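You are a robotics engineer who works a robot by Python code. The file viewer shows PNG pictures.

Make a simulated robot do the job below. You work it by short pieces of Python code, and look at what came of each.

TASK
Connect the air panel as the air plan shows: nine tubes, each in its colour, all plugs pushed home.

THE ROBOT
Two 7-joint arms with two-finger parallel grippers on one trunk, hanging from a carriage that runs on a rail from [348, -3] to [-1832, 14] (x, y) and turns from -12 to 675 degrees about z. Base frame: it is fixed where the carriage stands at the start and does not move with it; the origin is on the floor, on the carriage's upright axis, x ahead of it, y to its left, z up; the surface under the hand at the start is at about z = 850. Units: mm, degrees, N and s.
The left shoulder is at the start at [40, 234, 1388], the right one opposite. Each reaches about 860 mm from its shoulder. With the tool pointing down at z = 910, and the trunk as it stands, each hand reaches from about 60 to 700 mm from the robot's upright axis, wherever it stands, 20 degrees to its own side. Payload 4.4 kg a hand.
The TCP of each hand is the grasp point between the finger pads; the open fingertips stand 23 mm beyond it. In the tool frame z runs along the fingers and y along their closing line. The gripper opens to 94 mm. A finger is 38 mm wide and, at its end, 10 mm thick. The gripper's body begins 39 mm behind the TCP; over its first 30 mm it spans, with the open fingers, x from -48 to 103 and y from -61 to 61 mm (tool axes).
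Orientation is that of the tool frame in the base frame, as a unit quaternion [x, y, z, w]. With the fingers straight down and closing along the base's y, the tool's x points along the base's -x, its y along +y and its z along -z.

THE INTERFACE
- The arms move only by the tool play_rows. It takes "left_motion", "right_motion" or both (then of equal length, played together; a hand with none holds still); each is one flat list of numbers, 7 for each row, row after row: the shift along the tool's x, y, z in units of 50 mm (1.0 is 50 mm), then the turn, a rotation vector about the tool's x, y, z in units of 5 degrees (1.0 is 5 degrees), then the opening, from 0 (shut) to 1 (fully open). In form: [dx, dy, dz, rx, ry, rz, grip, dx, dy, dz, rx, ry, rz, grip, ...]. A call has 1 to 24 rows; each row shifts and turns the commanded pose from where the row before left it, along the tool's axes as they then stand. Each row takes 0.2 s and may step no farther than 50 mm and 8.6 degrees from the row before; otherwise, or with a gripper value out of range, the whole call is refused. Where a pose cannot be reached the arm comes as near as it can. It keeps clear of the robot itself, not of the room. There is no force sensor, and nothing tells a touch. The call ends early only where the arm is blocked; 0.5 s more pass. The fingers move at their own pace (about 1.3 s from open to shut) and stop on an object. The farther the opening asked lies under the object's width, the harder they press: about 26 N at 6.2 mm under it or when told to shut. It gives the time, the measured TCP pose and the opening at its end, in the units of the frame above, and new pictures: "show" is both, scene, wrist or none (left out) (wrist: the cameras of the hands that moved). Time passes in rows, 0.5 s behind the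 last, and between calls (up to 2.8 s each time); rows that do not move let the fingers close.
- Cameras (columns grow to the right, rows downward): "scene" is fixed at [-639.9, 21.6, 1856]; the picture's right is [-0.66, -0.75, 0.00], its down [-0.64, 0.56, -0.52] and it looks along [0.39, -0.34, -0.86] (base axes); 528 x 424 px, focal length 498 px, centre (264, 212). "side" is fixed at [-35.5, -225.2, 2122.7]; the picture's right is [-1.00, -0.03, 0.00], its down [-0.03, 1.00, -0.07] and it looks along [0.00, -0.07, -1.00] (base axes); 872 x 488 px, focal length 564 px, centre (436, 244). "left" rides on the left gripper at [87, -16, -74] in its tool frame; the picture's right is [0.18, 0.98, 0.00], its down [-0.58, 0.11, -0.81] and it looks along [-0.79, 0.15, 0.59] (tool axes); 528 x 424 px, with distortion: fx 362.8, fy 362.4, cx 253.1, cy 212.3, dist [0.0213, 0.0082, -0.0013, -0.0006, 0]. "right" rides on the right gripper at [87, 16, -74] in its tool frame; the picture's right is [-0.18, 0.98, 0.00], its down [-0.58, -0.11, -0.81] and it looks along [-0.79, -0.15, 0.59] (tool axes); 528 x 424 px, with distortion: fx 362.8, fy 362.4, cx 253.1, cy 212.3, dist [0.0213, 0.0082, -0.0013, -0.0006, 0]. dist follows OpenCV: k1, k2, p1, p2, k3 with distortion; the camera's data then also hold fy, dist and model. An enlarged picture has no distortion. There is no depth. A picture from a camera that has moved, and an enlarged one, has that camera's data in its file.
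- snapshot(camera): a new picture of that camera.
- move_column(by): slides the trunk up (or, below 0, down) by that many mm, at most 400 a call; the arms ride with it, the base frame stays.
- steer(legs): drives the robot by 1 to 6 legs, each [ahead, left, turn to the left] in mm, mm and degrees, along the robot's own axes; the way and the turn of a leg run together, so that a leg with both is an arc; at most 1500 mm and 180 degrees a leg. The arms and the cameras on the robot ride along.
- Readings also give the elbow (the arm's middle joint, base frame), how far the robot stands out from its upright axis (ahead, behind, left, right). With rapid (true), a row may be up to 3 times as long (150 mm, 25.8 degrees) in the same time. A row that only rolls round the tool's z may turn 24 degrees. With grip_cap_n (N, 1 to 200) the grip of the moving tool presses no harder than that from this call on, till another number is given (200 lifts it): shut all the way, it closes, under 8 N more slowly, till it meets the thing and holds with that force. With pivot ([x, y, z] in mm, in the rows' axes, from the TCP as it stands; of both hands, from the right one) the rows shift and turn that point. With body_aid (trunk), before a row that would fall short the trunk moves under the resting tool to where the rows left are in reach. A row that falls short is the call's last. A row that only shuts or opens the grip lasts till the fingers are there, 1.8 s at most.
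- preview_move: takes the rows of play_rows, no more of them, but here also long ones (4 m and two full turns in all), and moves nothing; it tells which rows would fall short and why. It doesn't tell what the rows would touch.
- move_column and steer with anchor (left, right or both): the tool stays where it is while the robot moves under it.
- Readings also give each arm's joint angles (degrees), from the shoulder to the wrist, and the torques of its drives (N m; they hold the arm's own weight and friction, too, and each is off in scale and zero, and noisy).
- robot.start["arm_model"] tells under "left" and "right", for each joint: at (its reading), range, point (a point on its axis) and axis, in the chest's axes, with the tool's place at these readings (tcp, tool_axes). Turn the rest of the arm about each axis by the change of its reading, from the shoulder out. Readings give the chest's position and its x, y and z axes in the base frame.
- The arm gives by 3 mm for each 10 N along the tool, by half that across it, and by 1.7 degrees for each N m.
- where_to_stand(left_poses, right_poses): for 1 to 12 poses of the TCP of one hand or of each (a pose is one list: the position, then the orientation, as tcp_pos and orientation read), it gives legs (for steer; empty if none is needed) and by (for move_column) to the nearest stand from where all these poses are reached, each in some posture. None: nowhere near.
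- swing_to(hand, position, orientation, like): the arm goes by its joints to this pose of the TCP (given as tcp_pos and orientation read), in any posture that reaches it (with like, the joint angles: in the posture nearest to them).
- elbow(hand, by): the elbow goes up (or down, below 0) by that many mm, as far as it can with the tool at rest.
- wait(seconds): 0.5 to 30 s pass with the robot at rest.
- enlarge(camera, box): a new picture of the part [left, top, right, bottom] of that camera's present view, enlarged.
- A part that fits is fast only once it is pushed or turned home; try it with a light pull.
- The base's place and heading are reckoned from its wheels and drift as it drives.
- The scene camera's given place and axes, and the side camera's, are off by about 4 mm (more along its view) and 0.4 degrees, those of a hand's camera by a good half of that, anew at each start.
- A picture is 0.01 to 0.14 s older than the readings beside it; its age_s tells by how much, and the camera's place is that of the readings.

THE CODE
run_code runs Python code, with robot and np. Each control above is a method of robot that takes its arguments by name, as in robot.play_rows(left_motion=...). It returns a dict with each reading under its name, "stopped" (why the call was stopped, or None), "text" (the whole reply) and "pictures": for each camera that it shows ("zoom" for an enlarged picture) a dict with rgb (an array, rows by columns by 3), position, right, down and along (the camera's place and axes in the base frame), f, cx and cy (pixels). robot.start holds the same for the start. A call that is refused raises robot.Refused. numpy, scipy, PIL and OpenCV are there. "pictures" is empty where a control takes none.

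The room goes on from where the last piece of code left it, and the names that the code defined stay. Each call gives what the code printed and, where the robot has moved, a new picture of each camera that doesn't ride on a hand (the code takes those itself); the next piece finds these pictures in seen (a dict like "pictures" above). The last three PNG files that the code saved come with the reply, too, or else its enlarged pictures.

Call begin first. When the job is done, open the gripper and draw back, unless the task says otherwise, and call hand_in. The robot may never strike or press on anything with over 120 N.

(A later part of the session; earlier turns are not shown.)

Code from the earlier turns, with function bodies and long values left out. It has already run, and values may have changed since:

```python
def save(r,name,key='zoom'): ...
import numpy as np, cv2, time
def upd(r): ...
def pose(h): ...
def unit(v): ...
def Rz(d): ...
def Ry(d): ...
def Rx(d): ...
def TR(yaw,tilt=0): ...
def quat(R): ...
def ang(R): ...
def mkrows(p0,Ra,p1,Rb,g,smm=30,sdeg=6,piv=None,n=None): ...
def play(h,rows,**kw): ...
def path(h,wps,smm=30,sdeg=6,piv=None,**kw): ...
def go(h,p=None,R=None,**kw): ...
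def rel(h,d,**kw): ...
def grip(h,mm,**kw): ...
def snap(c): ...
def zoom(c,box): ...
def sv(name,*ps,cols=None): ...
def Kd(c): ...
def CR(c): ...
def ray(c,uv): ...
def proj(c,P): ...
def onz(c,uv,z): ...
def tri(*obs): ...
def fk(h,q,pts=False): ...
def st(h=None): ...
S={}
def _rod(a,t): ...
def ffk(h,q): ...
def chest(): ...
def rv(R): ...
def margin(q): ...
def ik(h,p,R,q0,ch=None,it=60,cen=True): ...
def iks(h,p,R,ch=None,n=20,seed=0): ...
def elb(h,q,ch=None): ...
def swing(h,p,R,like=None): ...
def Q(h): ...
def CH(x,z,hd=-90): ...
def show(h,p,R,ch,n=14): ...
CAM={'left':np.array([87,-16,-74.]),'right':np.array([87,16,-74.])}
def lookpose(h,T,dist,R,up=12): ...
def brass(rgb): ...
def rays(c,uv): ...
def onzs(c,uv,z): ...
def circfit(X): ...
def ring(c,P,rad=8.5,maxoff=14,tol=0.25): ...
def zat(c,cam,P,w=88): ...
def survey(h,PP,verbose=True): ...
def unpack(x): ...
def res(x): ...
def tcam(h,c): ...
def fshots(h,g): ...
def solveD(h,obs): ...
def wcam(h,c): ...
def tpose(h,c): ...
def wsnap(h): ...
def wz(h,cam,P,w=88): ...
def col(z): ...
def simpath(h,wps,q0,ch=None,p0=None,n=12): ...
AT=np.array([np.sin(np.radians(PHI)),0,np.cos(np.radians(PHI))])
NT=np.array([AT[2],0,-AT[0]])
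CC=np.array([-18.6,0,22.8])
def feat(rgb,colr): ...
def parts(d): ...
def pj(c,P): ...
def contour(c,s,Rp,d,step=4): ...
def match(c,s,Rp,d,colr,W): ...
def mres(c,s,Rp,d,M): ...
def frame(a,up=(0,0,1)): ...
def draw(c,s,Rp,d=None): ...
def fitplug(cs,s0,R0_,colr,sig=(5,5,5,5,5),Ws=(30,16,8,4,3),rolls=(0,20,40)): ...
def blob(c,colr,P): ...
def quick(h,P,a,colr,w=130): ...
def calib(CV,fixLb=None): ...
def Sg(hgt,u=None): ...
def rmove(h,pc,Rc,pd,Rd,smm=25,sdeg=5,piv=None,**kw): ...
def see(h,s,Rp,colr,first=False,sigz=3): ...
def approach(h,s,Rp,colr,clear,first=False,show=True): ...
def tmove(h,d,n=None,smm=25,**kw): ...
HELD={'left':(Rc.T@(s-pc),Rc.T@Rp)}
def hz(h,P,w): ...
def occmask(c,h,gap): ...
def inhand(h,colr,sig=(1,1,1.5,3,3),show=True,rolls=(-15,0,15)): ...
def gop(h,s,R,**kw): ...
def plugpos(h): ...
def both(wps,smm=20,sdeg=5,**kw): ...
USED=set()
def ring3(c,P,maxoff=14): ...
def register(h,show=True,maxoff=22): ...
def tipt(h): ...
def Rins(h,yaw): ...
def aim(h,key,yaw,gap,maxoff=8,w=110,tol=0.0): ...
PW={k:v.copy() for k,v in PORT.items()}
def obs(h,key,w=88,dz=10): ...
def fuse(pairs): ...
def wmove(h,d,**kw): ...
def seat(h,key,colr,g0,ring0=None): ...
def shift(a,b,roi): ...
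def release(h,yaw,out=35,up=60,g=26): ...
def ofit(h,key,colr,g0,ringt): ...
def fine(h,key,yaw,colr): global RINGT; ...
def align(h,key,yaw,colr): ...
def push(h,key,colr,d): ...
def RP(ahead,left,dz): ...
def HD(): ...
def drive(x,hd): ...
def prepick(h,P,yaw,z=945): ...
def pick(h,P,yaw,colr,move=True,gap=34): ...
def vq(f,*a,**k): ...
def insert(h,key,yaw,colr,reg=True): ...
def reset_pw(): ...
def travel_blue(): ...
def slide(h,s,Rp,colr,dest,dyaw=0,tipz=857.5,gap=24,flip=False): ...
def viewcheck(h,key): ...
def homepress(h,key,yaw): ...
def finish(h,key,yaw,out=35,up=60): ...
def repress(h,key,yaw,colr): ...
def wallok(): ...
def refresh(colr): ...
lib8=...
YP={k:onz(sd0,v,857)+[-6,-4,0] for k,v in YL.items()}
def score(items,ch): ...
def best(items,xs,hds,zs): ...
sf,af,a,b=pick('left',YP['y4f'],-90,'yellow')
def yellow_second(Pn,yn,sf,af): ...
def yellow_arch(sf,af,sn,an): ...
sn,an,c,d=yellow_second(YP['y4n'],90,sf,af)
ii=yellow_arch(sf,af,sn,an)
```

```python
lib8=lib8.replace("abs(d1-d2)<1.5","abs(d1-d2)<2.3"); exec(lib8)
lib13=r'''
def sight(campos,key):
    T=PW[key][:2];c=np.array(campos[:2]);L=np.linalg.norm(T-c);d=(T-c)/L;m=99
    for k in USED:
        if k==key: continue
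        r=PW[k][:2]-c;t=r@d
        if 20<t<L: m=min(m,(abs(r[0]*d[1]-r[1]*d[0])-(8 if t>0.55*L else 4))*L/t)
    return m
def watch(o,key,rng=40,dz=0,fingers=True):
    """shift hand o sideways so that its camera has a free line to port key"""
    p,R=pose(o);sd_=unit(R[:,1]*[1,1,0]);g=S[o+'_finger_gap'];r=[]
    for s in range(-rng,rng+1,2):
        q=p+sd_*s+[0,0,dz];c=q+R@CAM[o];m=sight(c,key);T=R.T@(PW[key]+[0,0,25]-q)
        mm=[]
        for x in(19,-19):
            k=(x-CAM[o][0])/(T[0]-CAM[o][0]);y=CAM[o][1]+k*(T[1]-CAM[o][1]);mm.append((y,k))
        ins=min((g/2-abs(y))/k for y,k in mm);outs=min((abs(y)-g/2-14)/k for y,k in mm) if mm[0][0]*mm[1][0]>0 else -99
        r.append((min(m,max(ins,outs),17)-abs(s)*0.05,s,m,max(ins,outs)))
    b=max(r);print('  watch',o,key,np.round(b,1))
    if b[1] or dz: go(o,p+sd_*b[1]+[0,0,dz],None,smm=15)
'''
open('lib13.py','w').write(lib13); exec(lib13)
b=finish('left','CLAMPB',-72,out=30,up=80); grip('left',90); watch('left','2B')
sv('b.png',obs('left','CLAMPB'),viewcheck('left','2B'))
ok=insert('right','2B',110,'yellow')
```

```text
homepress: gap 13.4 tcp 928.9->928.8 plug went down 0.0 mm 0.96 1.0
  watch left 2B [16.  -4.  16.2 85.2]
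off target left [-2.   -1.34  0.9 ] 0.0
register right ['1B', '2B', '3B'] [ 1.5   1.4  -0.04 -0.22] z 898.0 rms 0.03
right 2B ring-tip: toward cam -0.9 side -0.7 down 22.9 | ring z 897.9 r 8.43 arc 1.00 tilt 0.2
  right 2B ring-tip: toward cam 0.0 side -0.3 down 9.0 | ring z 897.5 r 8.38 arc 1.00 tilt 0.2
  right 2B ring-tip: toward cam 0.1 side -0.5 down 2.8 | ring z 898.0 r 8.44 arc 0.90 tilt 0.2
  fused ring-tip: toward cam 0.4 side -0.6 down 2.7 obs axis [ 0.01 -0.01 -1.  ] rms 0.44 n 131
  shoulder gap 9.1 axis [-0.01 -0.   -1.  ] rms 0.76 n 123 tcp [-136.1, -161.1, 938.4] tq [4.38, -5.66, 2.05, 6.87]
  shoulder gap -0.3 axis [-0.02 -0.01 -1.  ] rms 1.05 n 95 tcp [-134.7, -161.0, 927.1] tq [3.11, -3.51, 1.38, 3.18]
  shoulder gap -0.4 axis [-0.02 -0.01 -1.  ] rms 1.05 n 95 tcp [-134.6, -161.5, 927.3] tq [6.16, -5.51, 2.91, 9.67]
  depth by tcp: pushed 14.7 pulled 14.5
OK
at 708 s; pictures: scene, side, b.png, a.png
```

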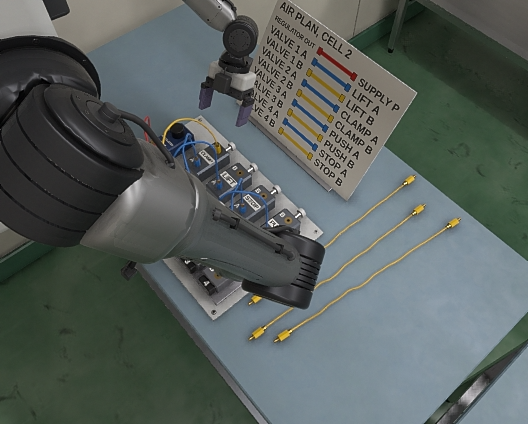

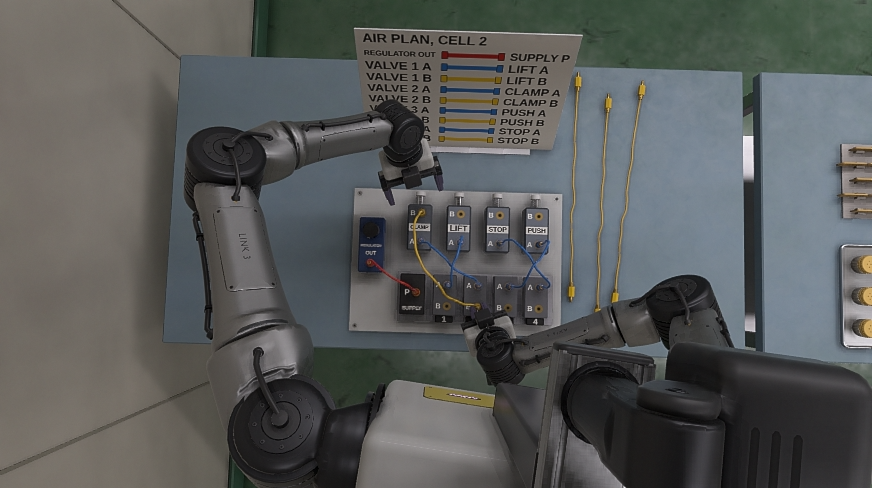

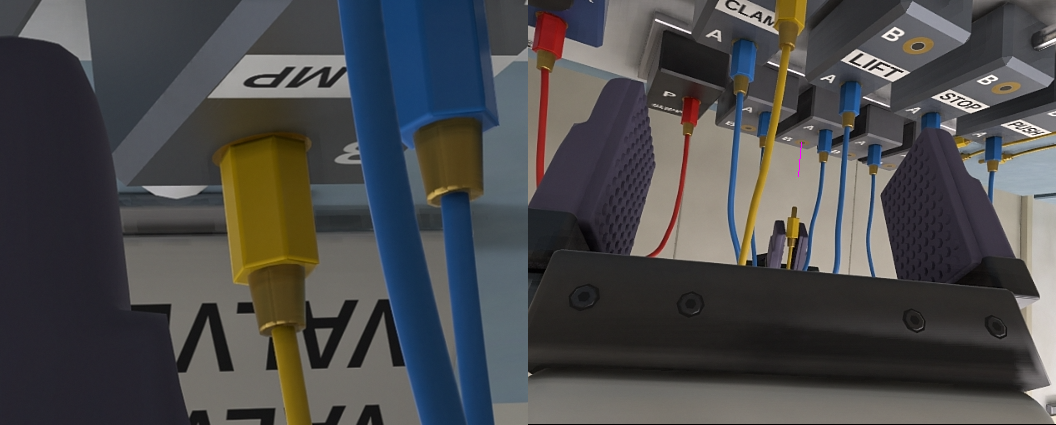

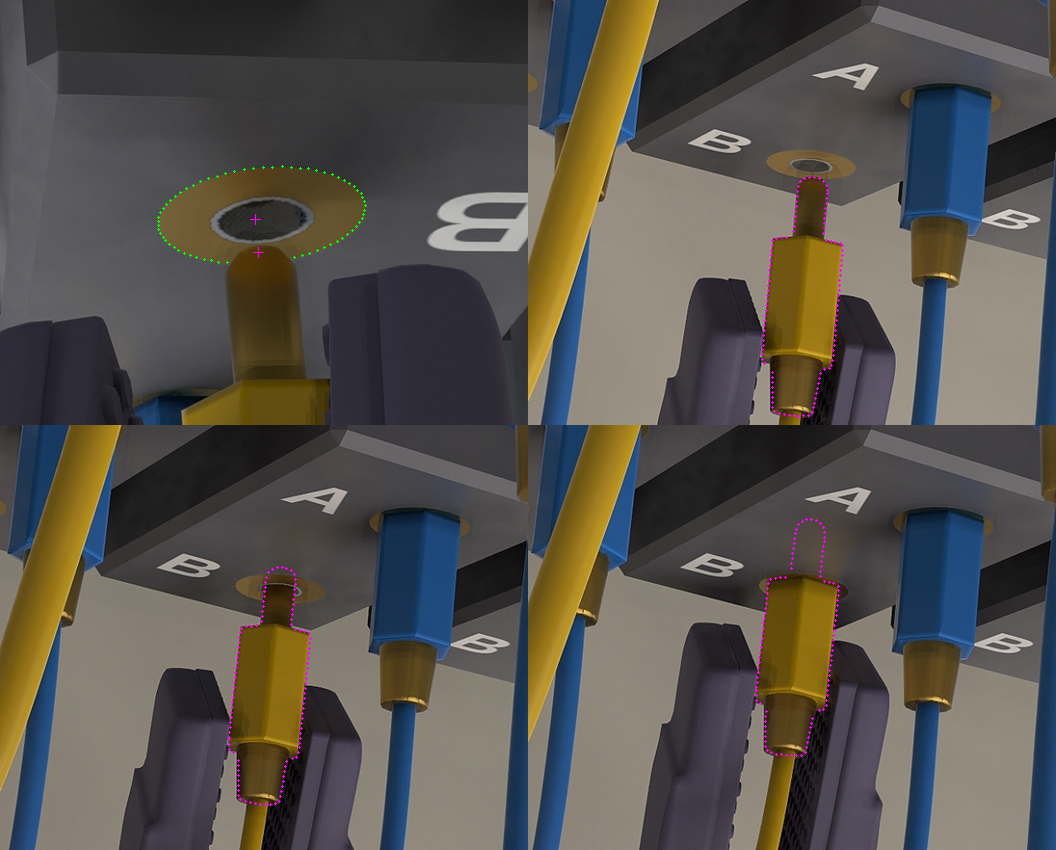

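```python
b=finish('right','2B',110,out=30,up=70); i0=obs('right','2B')
def travel_y(x,hd,cz):
    grip('right',34); grip('left',34); col(1630)
    for h in('left','right'): wmove(h,[0,0,max(0,1160-pose(h)[0][2])])
    go('left',RP(470,10,-440),TR(-90+HD(),30)); go('right',RP(200,-110,-430),TR(92+HD(),15))
    drive(x,hd); col(cz+80); wmove('left',[0,0,20]); wmove('right',[-30,0,25]); col(cz); st()
travel_y(-505,-90,1380)
sf,af,a,b=pick('left',YP['y3f'],-97,'yellow')
sv('a.png',i0,a,b,cols=3)
```

```text
homepress: gap 13.7 tcp 931.3->931.0 plug went down 0.0 mm 0.98 1.0
off target left [2.46 0.97 2.  ] 0.6
off target right [-0.93 -1.56  2.39] 0.5
base [-496.0, 5.4, -90.1] [-499.9, 4.1, 1628.3] [530.0, 94.0, 365.0, 501.0] elbows [-203.3, -382.8, 1497.1] [-931.6, -250.8, 1389.2]
left [-490.3 -465.2  960.9] x [ 0.01 -0.87  0.5 ] z [-0.   -0.5  -0.87] gap 34.4 q [73.4, 14.0, -117.6, 100.6, 34.0, -70.2, -70.3] elb [-203.0, -386.4, 1255.1]
right [-638.4 -198.8  974.6] x [-0.04  0.96  0.26] z [-0.    0.26 -0.97] gap 34.0 q [45.1, 42.5, -96.1, 134.0, 56.0, -87.3, 91.3] elb [-963.3, -244.4, 1169.6]
base [-496.0, 5.4, -90.1] chest [-498.4, 3.3, 1377.8] out [530.0, 94.0, 367.0, 533.0] t 736.4
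left plug [-501.17 -691.98  855.88] yaw -97.3 | u 11.3 y 0.4 h -60.7 a_t [0.49 0.01 0.87] rms 0.29 n 144
   u 19.9 y 0.2 h 5.4 side -0.0
   u 19.9 y 0.5 h 5.5 side -0.0
left held u 20.0 y 0.2 h 5.5 phi 29.2 side 0.0 tip [ 2.39  0.18 49.19] roll 0 rms 0.64 n 117
   gap 13.8 tcp [-496.0, -660.9, 878.2] elbow [-307.7, -348.0, 1170.4]
at 743 s; pictures: scene, side, a.png
```

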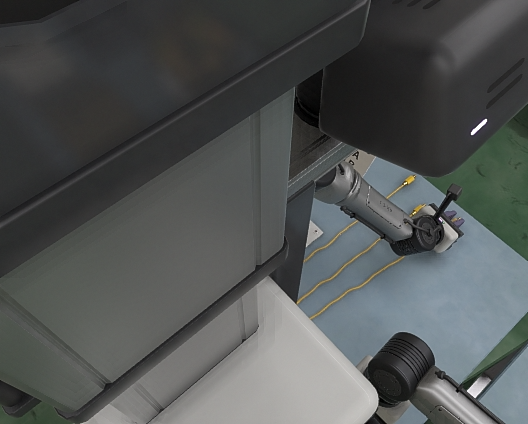

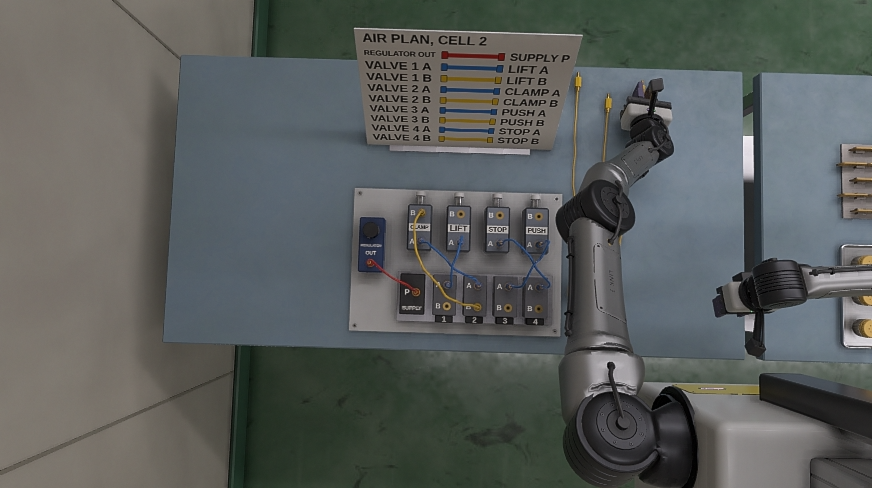

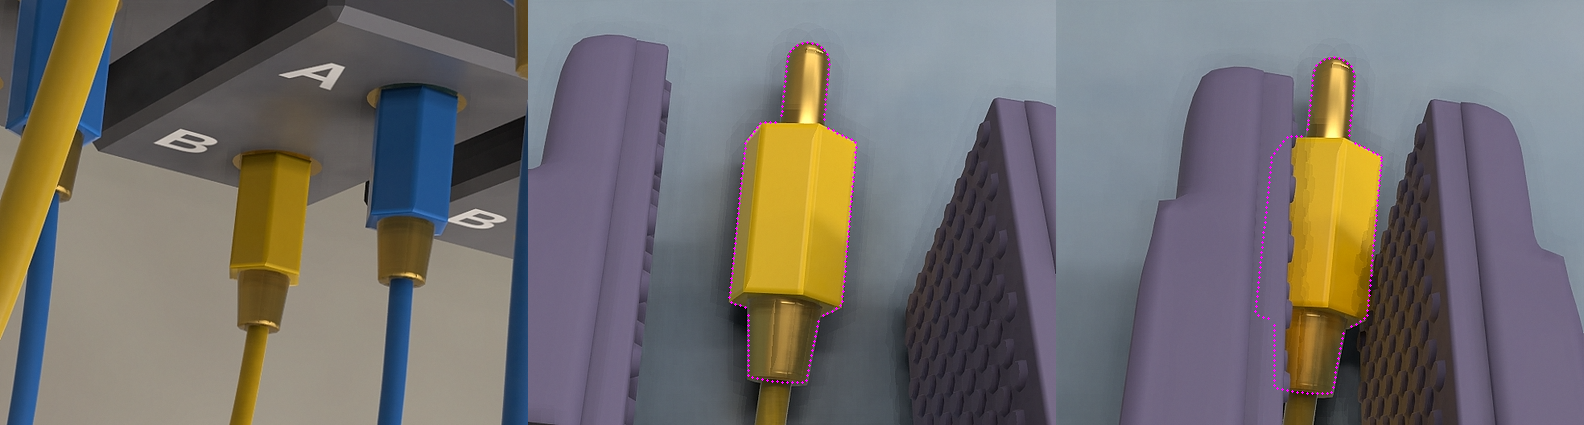

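```python
sn,an,c,d=yellow_second(YP['y3n']+[6,3,0],83,sf,af)
ii=yellow_arch(sf,af,sn,an); sv('a.png',c,d,*ii)
drive(-60,-100); reset_pw()
both([{'left':(PW['LIFTB']+[0,-15,215],TR(-85,-29.5)),'right':(PW['1B']+[0,12,215],TR(92,-29.5))}]); st()
```

```text
off target right [2.09 0.95 1.2 ] 0.1
right plug [-434.77 -192.05  856.65] yaw 82.9 | u 21.4 y -3.2 h -61.4 a_t [0.48 0.   0.88] rms 0.27 n 141
   u 20.0 y -1.8 h 4.9 side 0.1
   u 20.5 y 0.1 h 6.0 side 0.1
right held u 20.3 y -0.0 h 6.1 phi 28.5 side 0.8 tip [ 2.92  0.15 49.23] roll 6 rms 0.75 n 108
   gap 13.8 tcp [-439.9, -222.5, 878.2] elbow [-745.8, -260.3, 1073.2]
left held u 19.6 y 0.0 h 6.3 phi 30.5 side -0.1 tip [ 3.13  0.02 48.32] roll -3 rms 0.60 n 124
right held u 20.1 y 0.1 h 6.5 phi 29.7 side 0.1 tip [ 3.39  0.14 48.72] roll -1 rms 0.57 n 122
base [-57.7, 2.5, -100.0] [-58.3, -0.1, 1610.0] [599.0, 94.0, 319.0, 385.0] elbows [109.6, -415.9, 1451.0] [-412.5, -226.4, 1336.5]
left [ -85.  -417.6 1143.7] x [ 0.07 -0.87 -0.49] z [-0.04  0.49 -0.87] gap 14.1 q [67.0, 17.0, -110.9, 77.9, 104.0, -66.3, -110.2] elb [190.1, -423.5, 1459.5]
right [ -62.5 -147.5 1146.3] x [-0.03  0.87 -0.49] z [ 0.02 -0.49 -0.87] gap 13.7 q [40.7, 6.5, -125.3, 120.5, 2.6, -103.7, 115.7] elb [-353.7, -222.1, 1312.7]
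base [-57.7, 2.5, -100.1] chest [-58.4, -0.2, 1610.3] out [561.0, 94.0, 396.0, 332.0] t 767.7
at 768 s; pictures: scene, side, a.png
```

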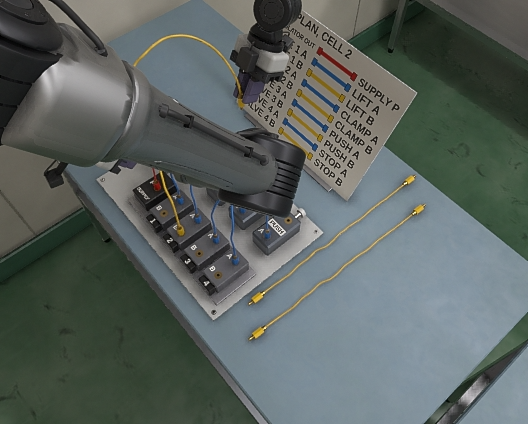

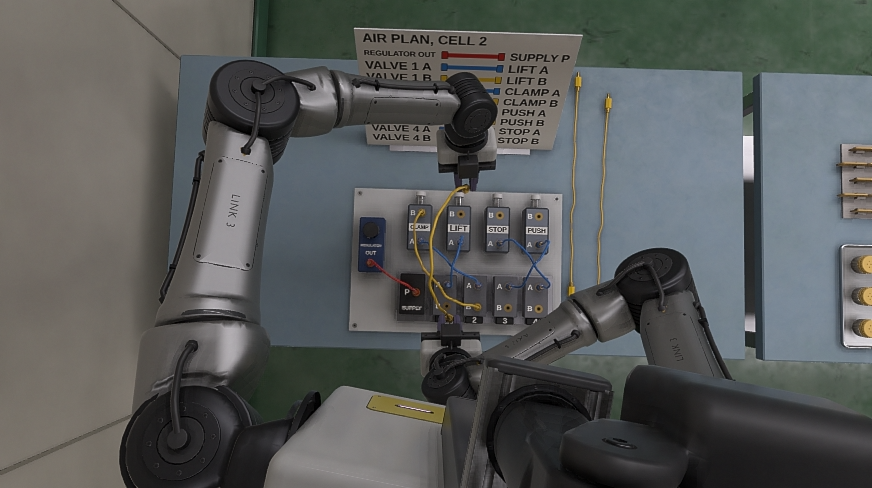

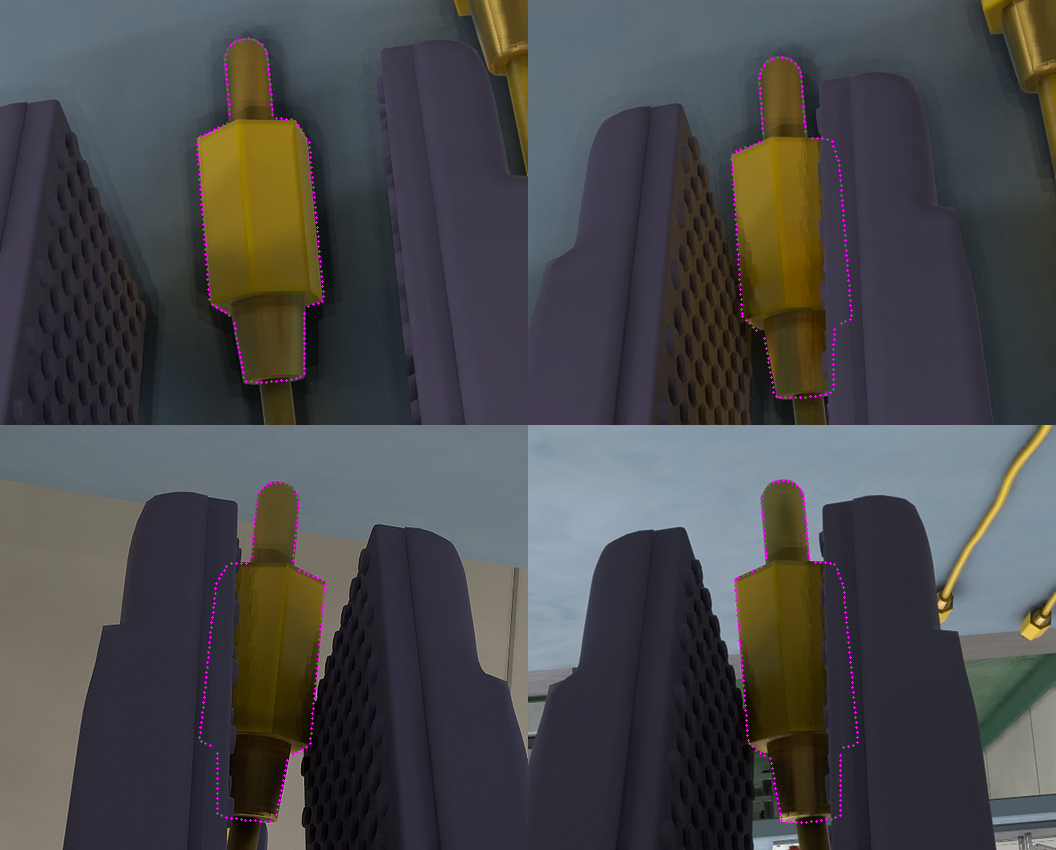

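```python
lib14=r'''
def solo(h,key,yaw,colr,bias=0.3):
    gop(h,PW[key]+[0,0,36],Rins(h,yaw),smm=15,sdeg=4); register(h,maxoff=8); hd=Rz(yaw)[:,0]
    vq(lambda:(aim(h,key,yaw,10),aim(h,key,yaw,4.5)))
    for i in range(7):
        e,im,o=aim(h,key,yaw,None); d=-(e+hd*bias)
        if np.linalg.norm(d[:2])<0.7 and d[2]<3.2: break
        wmove(h,[-0.75*d[0],-0.75*d[1],min(0,2.2-d[2]) if d[2]>1.2 else 1])
    if np.linalg.norm(d[:2])>1.1: sv('a.png',im);print('NOT ALIGNED');return False
    z0=pose(h)[0][2]-d[2];own=lambda:hz(h,Sg(6)+AT*0,130)
    wmove(h,[-0.5*d[0],-0.5*d[1],-d[2]-5.5],n=5);e,i1,o=aim(h,key,yaw,None);dz=z0-pose(h)[0][2];print('  tcp depth %.1f'%dz)
    if e[2]<2: print('  not entered');wmove(h,[0,0,8],n=3);sv('a.png',im,i1);return False
    wmove(h,[0,0,-13.5],n=8);d1=z0-pose(h)[0][2];t1=S[h+'_joint torques'][:4];i2=own();za=pose(h)[0][2]
    wmove(h,[0,0,8.5],n=4);d2=z0-pose(h)[0][2];t2=S[h+'_joint torques'][:4];i3=own();wmove(h,[0,0,-3],n=2)
    print('  depth by tcp: pushed %.1f pulled %.1f z %.1f'%(d1,d2,za),t1,t2);sv('a.png',im,i1,i2,i3)
    return d1>11 and d2>10.8 and za<930
'''
open('lib14.py','w').write(lib14); exec(lib14)
col(1525)
both([{'left':(PW['LIFTB']+[0,-10,70],TR(-85,-29.5)),'right':(PW['1B']+[0,10,75],TR(92,-29.5))}])
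register('left')
ok=solo('left','LIFTB',-85,'yellow'); print(ok)
```

```text
register: only ['STOPB']
register left ['LIFTB', 'STOPB'] [-2.45  1.03 -0.51  0.19] z 898.5 rms 0.03
left LIFTB ring-tip: toward cam -2.6 side -1.6 down 24.9 | ring z 898.7 r 8.46 arc 1.00 tilt 0.3
  left LIFTB ring-tip: toward cam -0.4 side 0.4 down 9.8 | ring z 899.1 r 8.51 arc 1.00 tilt 0.3
  left LIFTB ring-tip: toward cam -0.5 side 0.6 down 4.4 | ring z 898.0 r 8.38 arc 0.93 tilt 0.4
  left LIFTB ring-tip: toward cam 0.3 side -0.4 down 1.6 | ring z 897.4 r 8.29 arc 0.88 tilt 0.3
  left LIFTB ring-tip: toward cam -0.7 side 0.5 down 1.5 | ring z 898.2 r 8.40 arc 0.89 tilt 0.3
  left LIFTB ring-tip: toward cam -0.8 side -0.1 down -4.4 | ring z 897.7 r 8.33 arc 0.62 tilt 0.1
  tcp depth 3.3
  depth by tcp: pushed 11.9 pulled 12.3 z 928.2 [13.18, -1.9, 3.53, 0.3] [20.06, -3.54, 7.18, 3.66]
True
at 780 s; pictures: scene, side, a.png
```

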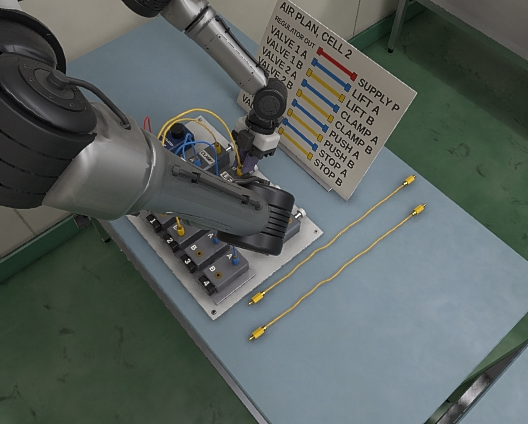

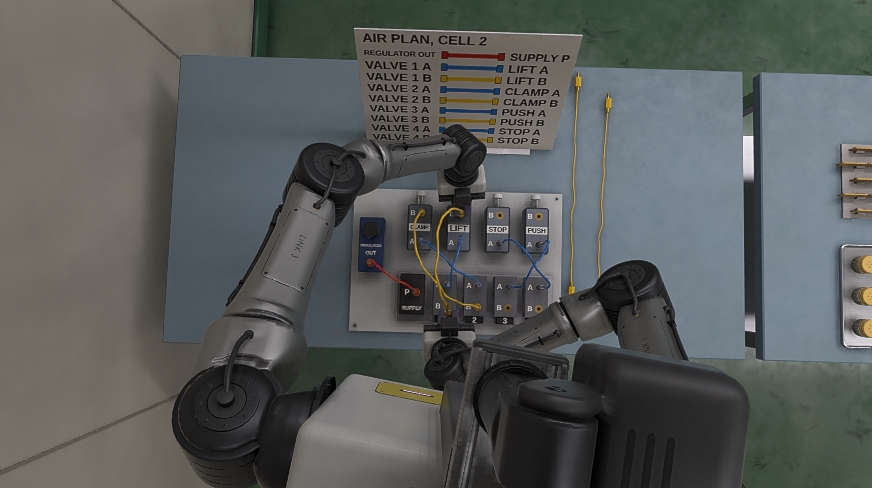

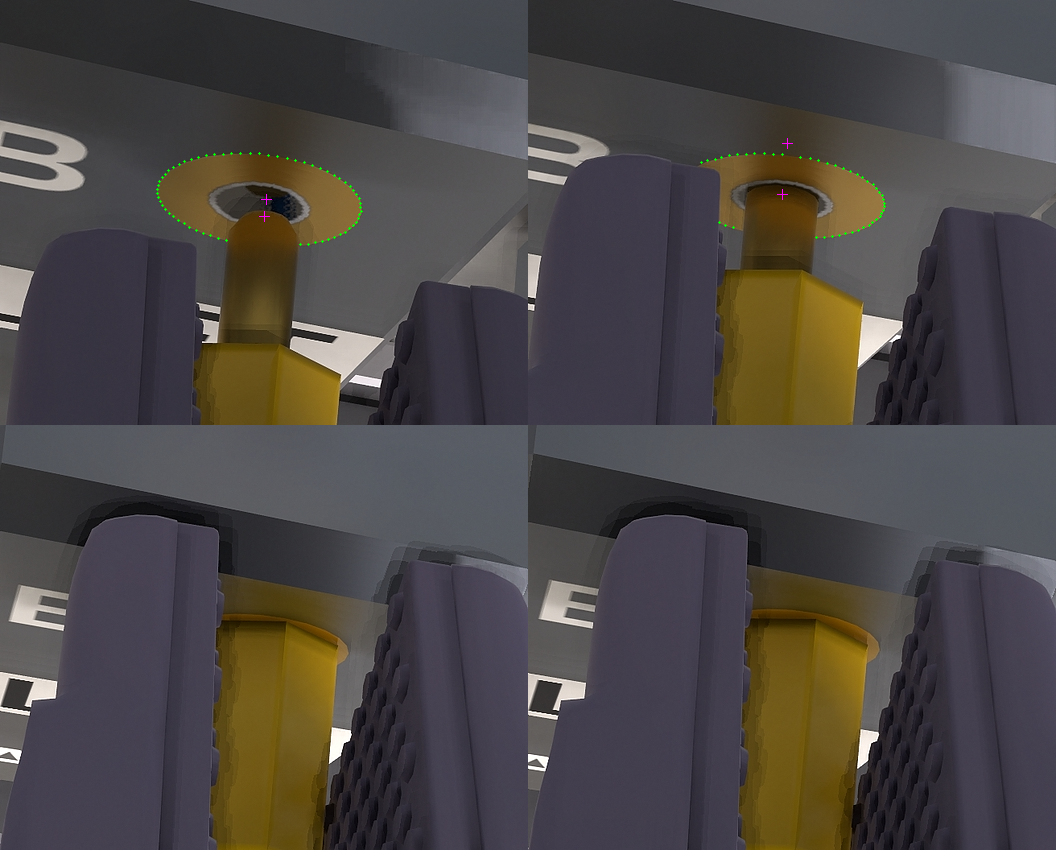

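```python
def finish2(h,key,yaw,out=30,up=70):
    grip(h,20);hd=Rz(yaw)[:,0];wmove(h,-3*hd+[0,0,2.5],n=2)
    g=grip(h,0);z0=pose(h)[0][2];wmove(h,[0,0,-6.5],n=4);z1=pose(h)[0][2];wmove(h,[0,0,5.5],n=3);grip(h,28)
    b=hz(h,Sg(9,22),130);print('  press',key,g,z0,z1);release(h,yaw,out,up,g=28);USED.add(key);return b
b1=finish2('left','LIFTB',-85)
ok=solo('right','1B',92,'yellow'); print(ok)
if ok:
    b2=finish2('right','1B',92); sv('b.png',b1,b2)
```

```text
press LIFTB 13.9 929.5 927.7
register: only ['1B']
right 1B ring-tip: toward cam 0.2 side -3.7 down 22.1 | ring z 896.5 r 8.25 arc 1.00 tilt 0.2
  right 1B ring-tip: toward cam 0.1 side 0.0 down 10.4 | ring z 898.6 r 8.46 arc 1.00 tilt 0.2
  right 1B ring-tip: toward cam -0.5 side 0.4 down 3.3 | ring z 898.7 r 8.47 arc 0.90 tilt 0.1
  right 1B ring-tip: toward cam 0.5 side -0.4 down 2.5 | ring z 897.1 r 8.26 arc 0.90 tilt 0.1
  right 1B ring-tip: toward cam -0.5 side 0.2 down 2.4 | ring z 897.0 r 8.25 arc 0.90 tilt 0.2
  right 1B ring-tip: toward cam 0.4 side -0.3 down -4.6 | ring z 897.6 r 8.30 arc 0.61 tilt 0.1
  tcp depth 4.5
  depth by tcp: pushed 15.3 pulled 14.9 z 927.3 [2.62, -2.22, 0.82, 2.34] [6.6, -5.59, 3.29, 8.97]
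True
  press 1B 13.7 928.8 928.3
off target right [ 1.35 -1.78 -1.4 ] 0.0
at 803 s; pictures: scene, side, a.png, b.png
```

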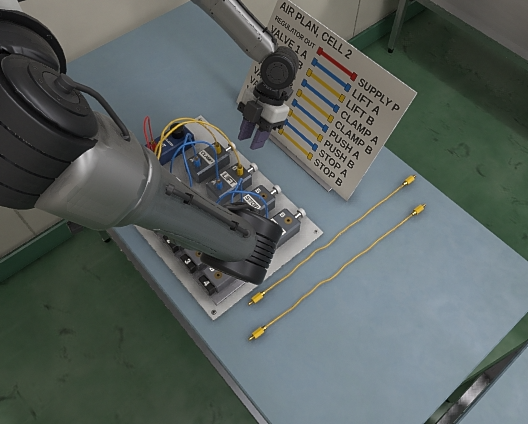

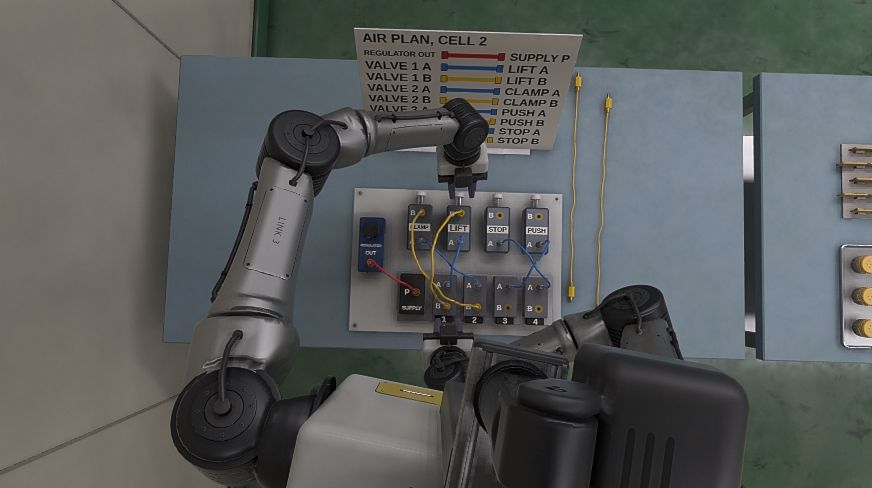

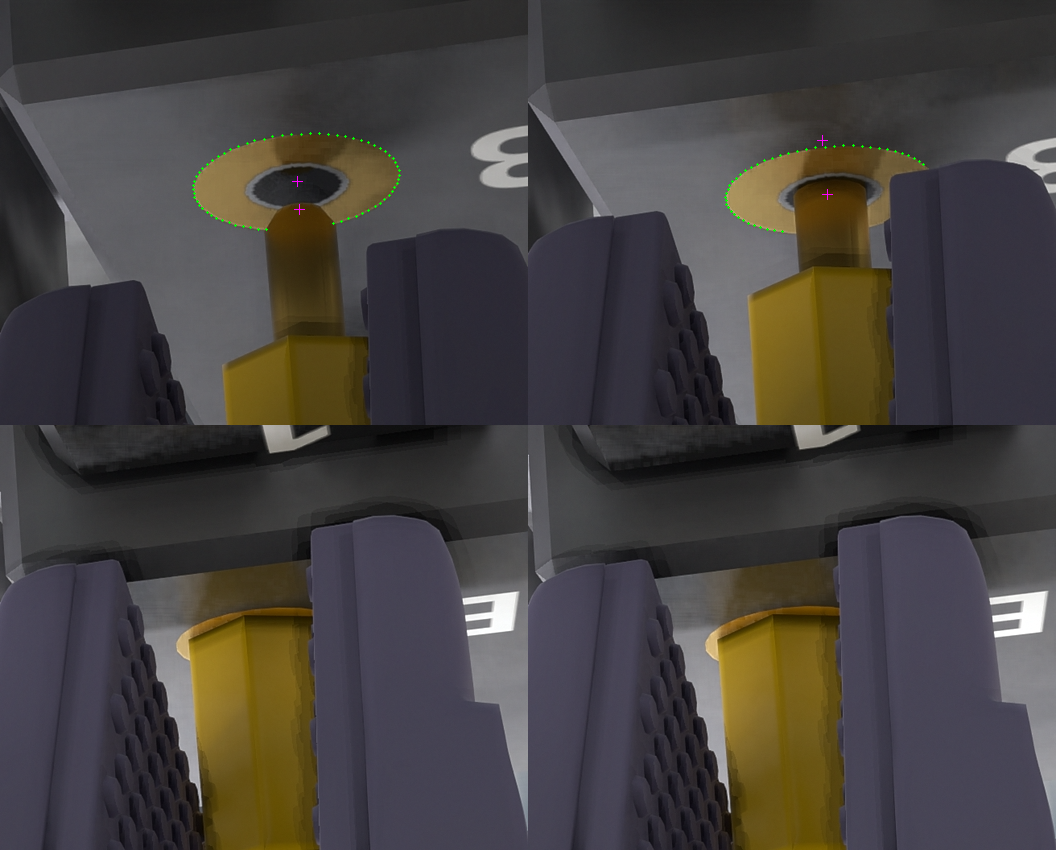

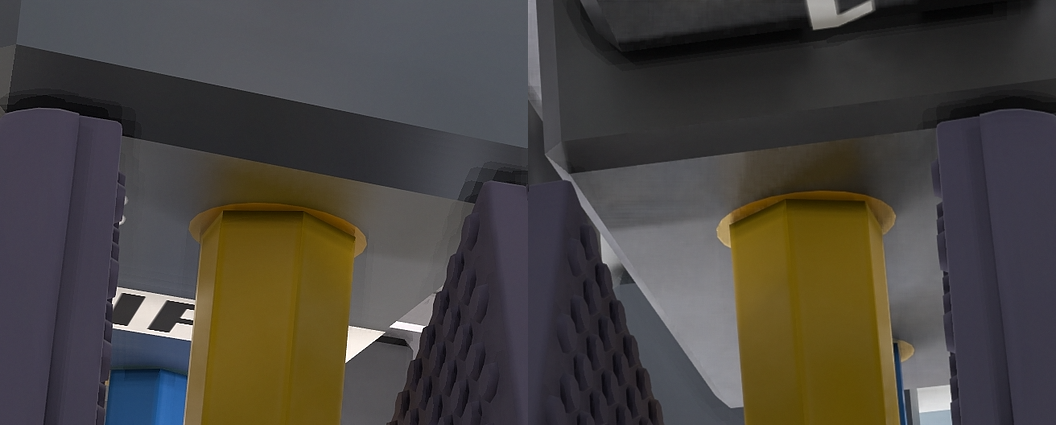

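```python
travel_y(-455,-90,1390)
sf,af,a,b=pick('left',YP['y2f']+[2,4,0],-92,'yellow')
sn,an,c,d=yellow_second(YP['y2n']+[6,4,0],88,sf,af)
ii=yellow_arch(sf,af,sn,an); sv('a.png',a,c,*ii)
drive(-255,-100); reset_pw()
both([{'left':(PW['STOPB']+[0,-15,215],TR(-78,-29.5)),'right':(PW['4B']+[0,12,215],TR(105,-29.5))}]); st()
```

```text
off target left [2.21 1.58 1.35] 0.2
off target right [ 4.21 -1.75  1.62] 0.2
base [-449.1, 1.1, -90.2] [-448.8, 2.4, 1628.4] [531.0, 94.0, 344.0, 498.0] elbows [-177.9, -399.7, 1526.7] [-879.0, -257.3, 1396.9]
left [-441.9 -465.6  973.8] x [-0.   -0.87  0.5 ] z [ 0.   -0.5  -0.87] gap 33.6 q [79.2, 10.4, -125.3, 100.4, 36.9, -66.0, -64.2] elb [-173.3, -400.9, 1302.8]
right [-586.3 -196.5  989.7] x [-0.03  0.97  0.25] z [-0.01  0.25 -0.97] gap 34.0 q [46.3, 41.3, -97.7, 134.4, 55.7, -87.3, 93.6] elb [-911.3, -250.1, 1181.0]
base [-449.1, 1.1, -90.2] chest [-449.4, 2.9, 1390.9] out [530.0, 94.0, 346.0, 528.0] t 822.4
left plug [-424.89 -660.97  857.83] yaw -92.7 | u 18.6 y -0.4 h -61.5 a_t [0.48 0.01 0.87] rms 0.28 n 145
   u 19.3 y 0.4 h 4.5 side 0.3
   u 19.0 y 1.3 h 5.8 side 0.3
left held u 19.1 y 0.2 h 5.7 phi 29.2 side -0.4 tip [ 2.14  0.07 48.31] roll -3 rms 0.77 n 116
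   gap 13.8 tcp [-421.6, -629.5, 877.7] elbow [-223.6, -350.3, 1183.9]
off target left [-2.4   0.93  1.02] 0.7
off target right [1.66 3.3  0.3 ] 0.1
right plug [-397.43 -153.88  856.89] yaw 87.4 | u 16.9 y -0.6 h -61.2 a_t [0.48 0.01 0.88] rms 0.29 n 143
   u 18.6 y -0.0 h 4.0 side -0.0
   u 20.4 y 0.1 h 6.6 side 0.0
right held u 21.0 y -0.1 h 6.6 phi 28.3 side -0.5 tip [ 3.65 -0.21 49.61] roll 2 rms 0.64 n 120
   gap 14.0 tcp [-399.5, -187.0, 878.2] elbow [-695.2, -249.9, 1082.5]
left held u 18.7 y -0.0 h 6.6 phi 30.2 side -0.2 tip [ 2.9  -0.06 47.41] roll -0 rms 0.70 n 122
right held u 20.6 y 0.0 h 7.3 phi 29.2 side -0.4 tip [ 4.23 -0.06 48.88] roll 3 rms 0.65 n 120
base [-257.0, 1.6, -100.4] [-255.7, 1.2, 1607.5] [597.0, 94.0, 324.0, 387.0] elbows [-84.2, -418.5, 1450.0] [-610.8, -220.2, 1329.9]
left [-169.3 -421.7 1143.9] x [ 0.17 -0.85 -0.49] z [-0.1   0.48 -0.87] gap 13.9 q [68.0, 33.9, -112.8, 89.1, 102.7, -62.0, -110.3] elb [96.1, -407.7, 1473.3]
right [-266.5 -150.7 1143.1] x [-0.22  0.84 -0.49] z [ 0.12 -0.48 -0.87] gap 13.6 q [45.5, 7.7, -129.2, 122.7, 1.6, -95.8, 108.2] elb [-562.7, -238.2, 1334.0]
base [-257.0, 1.6, -100.4] chest [-254.7, 2.0, 1608.9] out [540.0, 94.0, 501.0, 341.0] t 852.5
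at 853 s; pictures: scene, side, a.png
```

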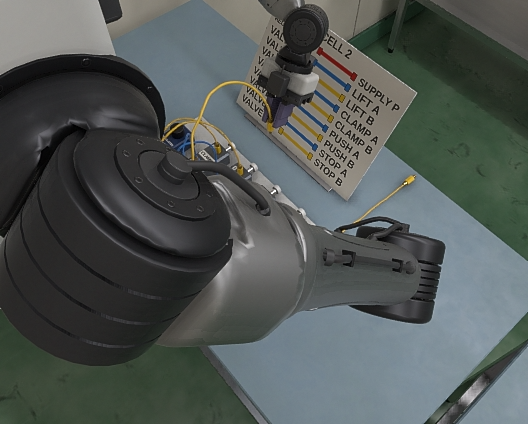

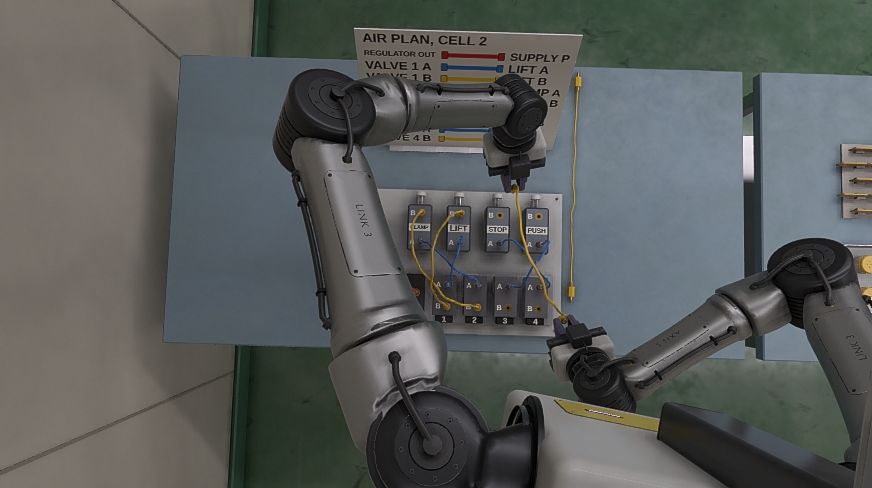

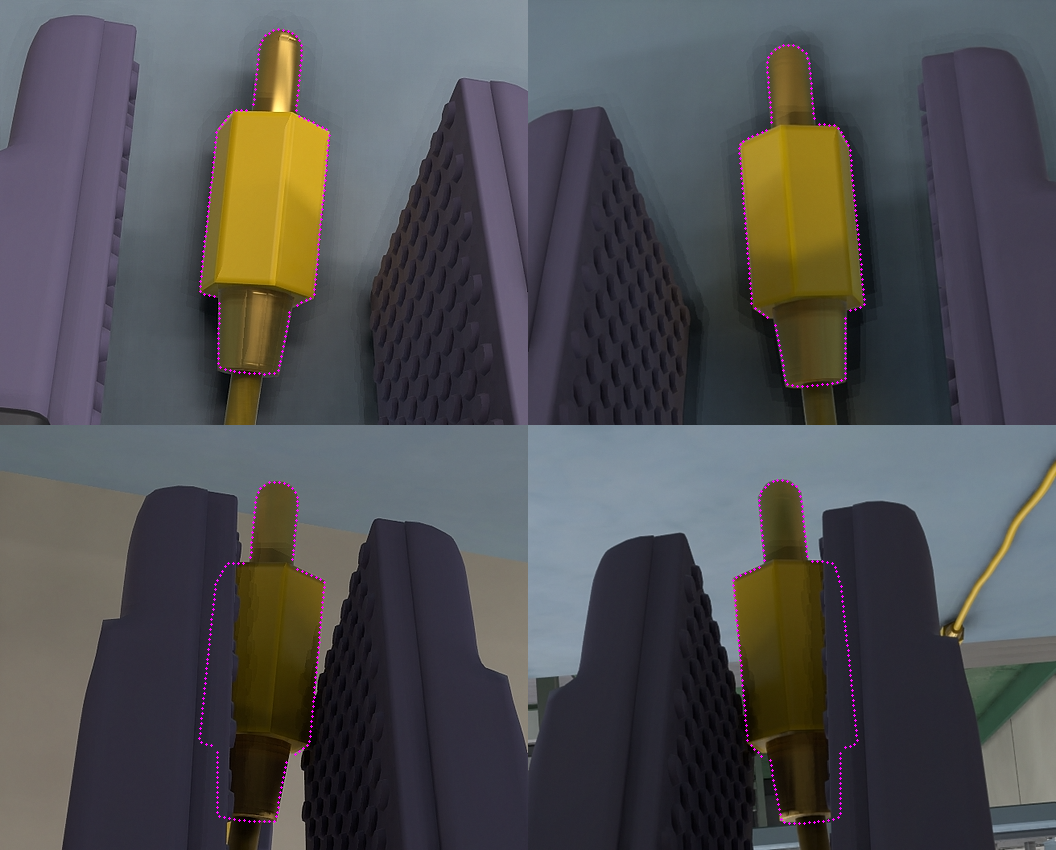

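```python
def normh(h,hh=7.5):
    s,R=HELD[h];d=s-CAM[h];k=(hh-(CAM[h]-CC)@NT)/(d@NT);HELD[h]=(CAM[h]+d*k,R)
for h in HELD: normh(h)
col(1525)
both([{'left':(PW['STOPB']+[0,-10,70],TR(-78,-29.5)),'right':(PW['4B']+[0,10,75],TR(105,-29.5))}])
ok=solo('left','STOPB',-78,'yellow'); print(ok)
if ok:
    b1=finish2('left','STOPB',-78)
    ok=solo('right','4B',105,'yellow'); print(ok)
    if ok:
        b2=finish2('right','4B',105); sv('b.png',b1,b2)
```

```text
register left ['STOPB', 'PUSHB'] [-1.77  1.3  -1.08  0.22] z 897.9 rms 0.03
left STOPB ring-tip: toward cam -3.2 side -0.2 down 25.0 | ring z 898.1 r 8.46 arc 1.00 tilt 0.2
  left STOPB ring-tip: toward cam -0.4 side -0.2 down 10.8 | ring z 898.2 r 8.48 arc 1.00 tilt 0.2
  left STOPB ring-tip: toward cam -1.1 side -0.1 down 3.6 | ring z 899.7 r 8.67 arc 0.90 tilt 0.2
  left STOPB ring-tip: toward cam -0.4 side 0.3 down 2.6 | ring z 897.9 r 8.44 arc 0.89 tilt 0.1
  left STOPB ring-tip: toward cam -0.4 side 0.7 down -4.3 | ring z 898.8 r 8.56 arc 0.56 tilt 0.6
  tcp depth 4.7
  depth by tcp: pushed 14.3 pulled 12.4 z 927.0 [13.28, -0.44, 4.84, 0.08] [17.84, -0.32, 7.23, 4.0]
True
  press STOPB 13.7 927.7 928.0
register right ['3B', '4B'] [ 2.32  0.61 -0.16 -0.14] z 897.8 rms 0.02
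right 4B ring-tip: toward cam -1.3 side -2.9 down 20.4 | ring z 897.6 r 8.43 arc 1.00 tilt 0.2
  right 4B ring-tip: toward cam 1.1 side 0.6 down 9.6 | ring z 897.1 r 8.37 arc 1.00 tilt 0.2
  right 4B ring-tip: toward cam -0.4 side 1.4 down 4.1 | ring z 897.4 r 8.40 arc 0.92 tilt 0.2
  right 4B ring-tip: toward cam 0.5 side 0.2 down 2.5 | ring z 897.2 r 8.37 arc 0.90 tilt 0.3
  right 4B ring-tip: toward cam -0.7 side -0.3 down 2.3 | ring z 899.1 r 8.61 arc 0.90 tilt 0.3
  right 4B ring-tip: toward cam 0.2 side -0.4 down -4.5 | ring z 897.8 r 8.45 arc 0.72 tilt 0.3
  tcp depth 4.8
  depth by tcp: pushed 14.9 pulled 14.7 z 928.8 [3.1, -1.32, 0.8, 1.58] [5.49, -3.42, 2.46, 8.42]
True
  press 4B 13.8 931.3 928.6
off target right [-2.24 -1.38  2.2 ] 0.0
at 889 s; pictures: scene, side, a.png, b.png
```

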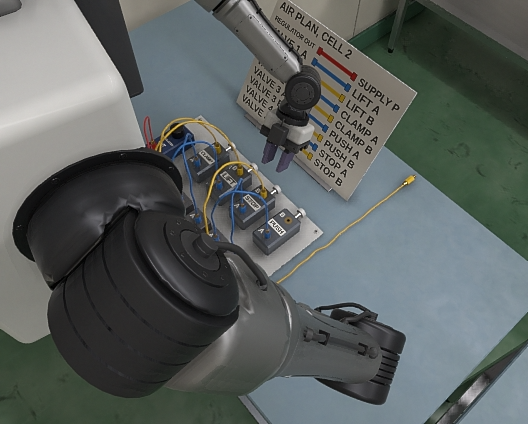

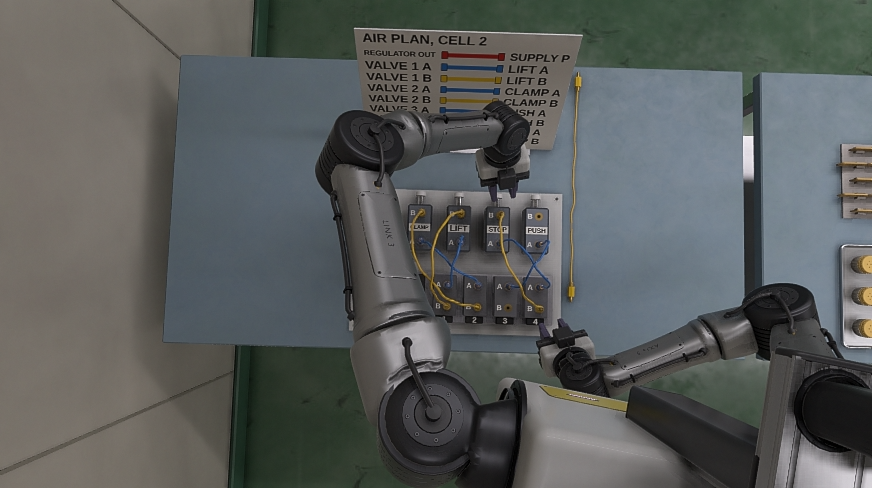

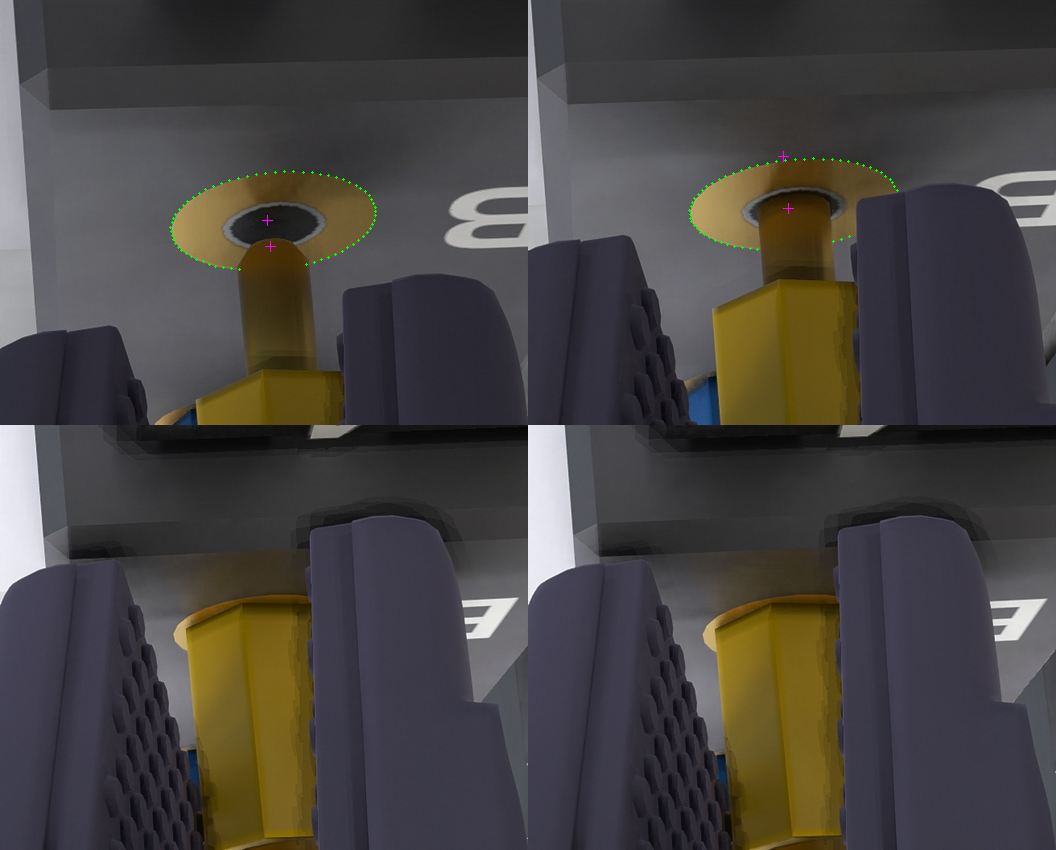

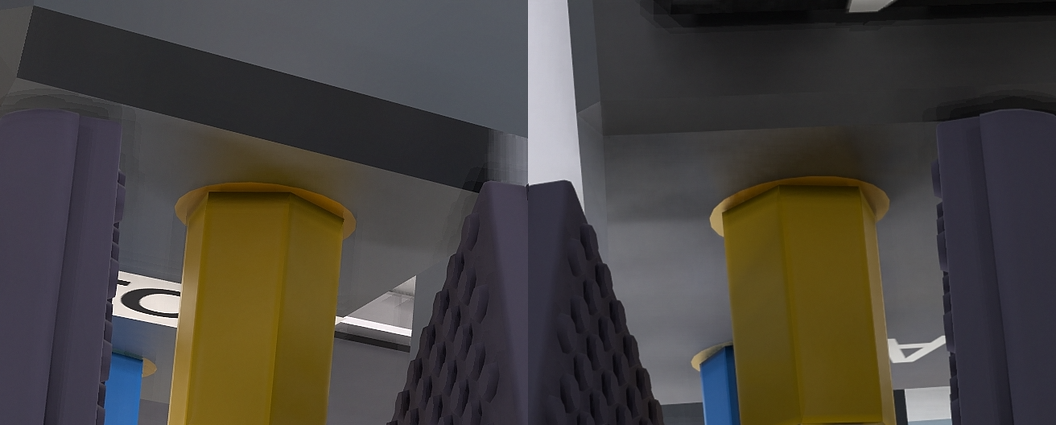

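```python
grip('right',34); grip('left',34); col(1610)
for h in('left','right'): wmove(h,[0,0,max(0,1160-pose(h)[0][2])])
go('left',RP(470,10,-430),TR(-90+HD(),30)); go('right',RP(200,-130,-430),TR(92+HD(),15))
drive(-330,-90); st()
go('right',[-400,-190,1050],TR(90,20)); go('right',[-352,-195,950],TR(90,22)); st('right')
z,s,Rp,rms,n=see('right',YP['y1n']+[4,13,0],frame([0,1,0]),'yellow',True); print(s,Rp[:,2],rms,n)
sv('b.png',draw(z,s,Rp),snap('right'))
```

```text
off target left [ 1.14 -1.72 -1.85] 0.4
off target right [ 1.04  0.52 -3.39] 0.5
base [-334.8, 5.5, -90.1] [-331.6, 3.5, 1608.3] [532.0, 94.0, 354.0, 521.0] elbows [-47.8, -392.8, 1500.3] [-780.5, -256.4, 1395.5]
left [-322.2 -467.7 1175.9] x [ 0.   -0.86  0.5 ] z [ 0.   -0.5  -0.86] gap 34.0 q [75.0, 11.5, -122.3, 98.0, 34.6, -66.9, -67.0] elb [-47.8, -392.8, 1500.3]
right [-461.9 -196.3 1176.6] x [-0.04  0.97  0.25] z [-0.    0.25 -0.97] gap 33.8 q [47.2, 39.5, -102.6, 129.7, 53.5, -82.2, 93.1] elb [-780.5, -256.4, 1395.5]
base [-334.8, 5.5, -90.1] chest [-331.6, 3.5, 1608.3] out [532.0, 94.0, 354.0, 521.0] t 901.3
right [-352.4 -195.4  949.3] x [0.   0.93 0.38] z [-0.    0.38 -0.93] gap 33.8 q [31.4, 12.5, -103.6, 74.6, 57.5, -62.8, 74.6] elb [-618.2, -226.3, 1287.5]
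[-339.79 -208.32  856.72] [0.03 1.   0.  ] 0.8613765573723938 103
at 904 s; pictures: scene, side, b.png
```

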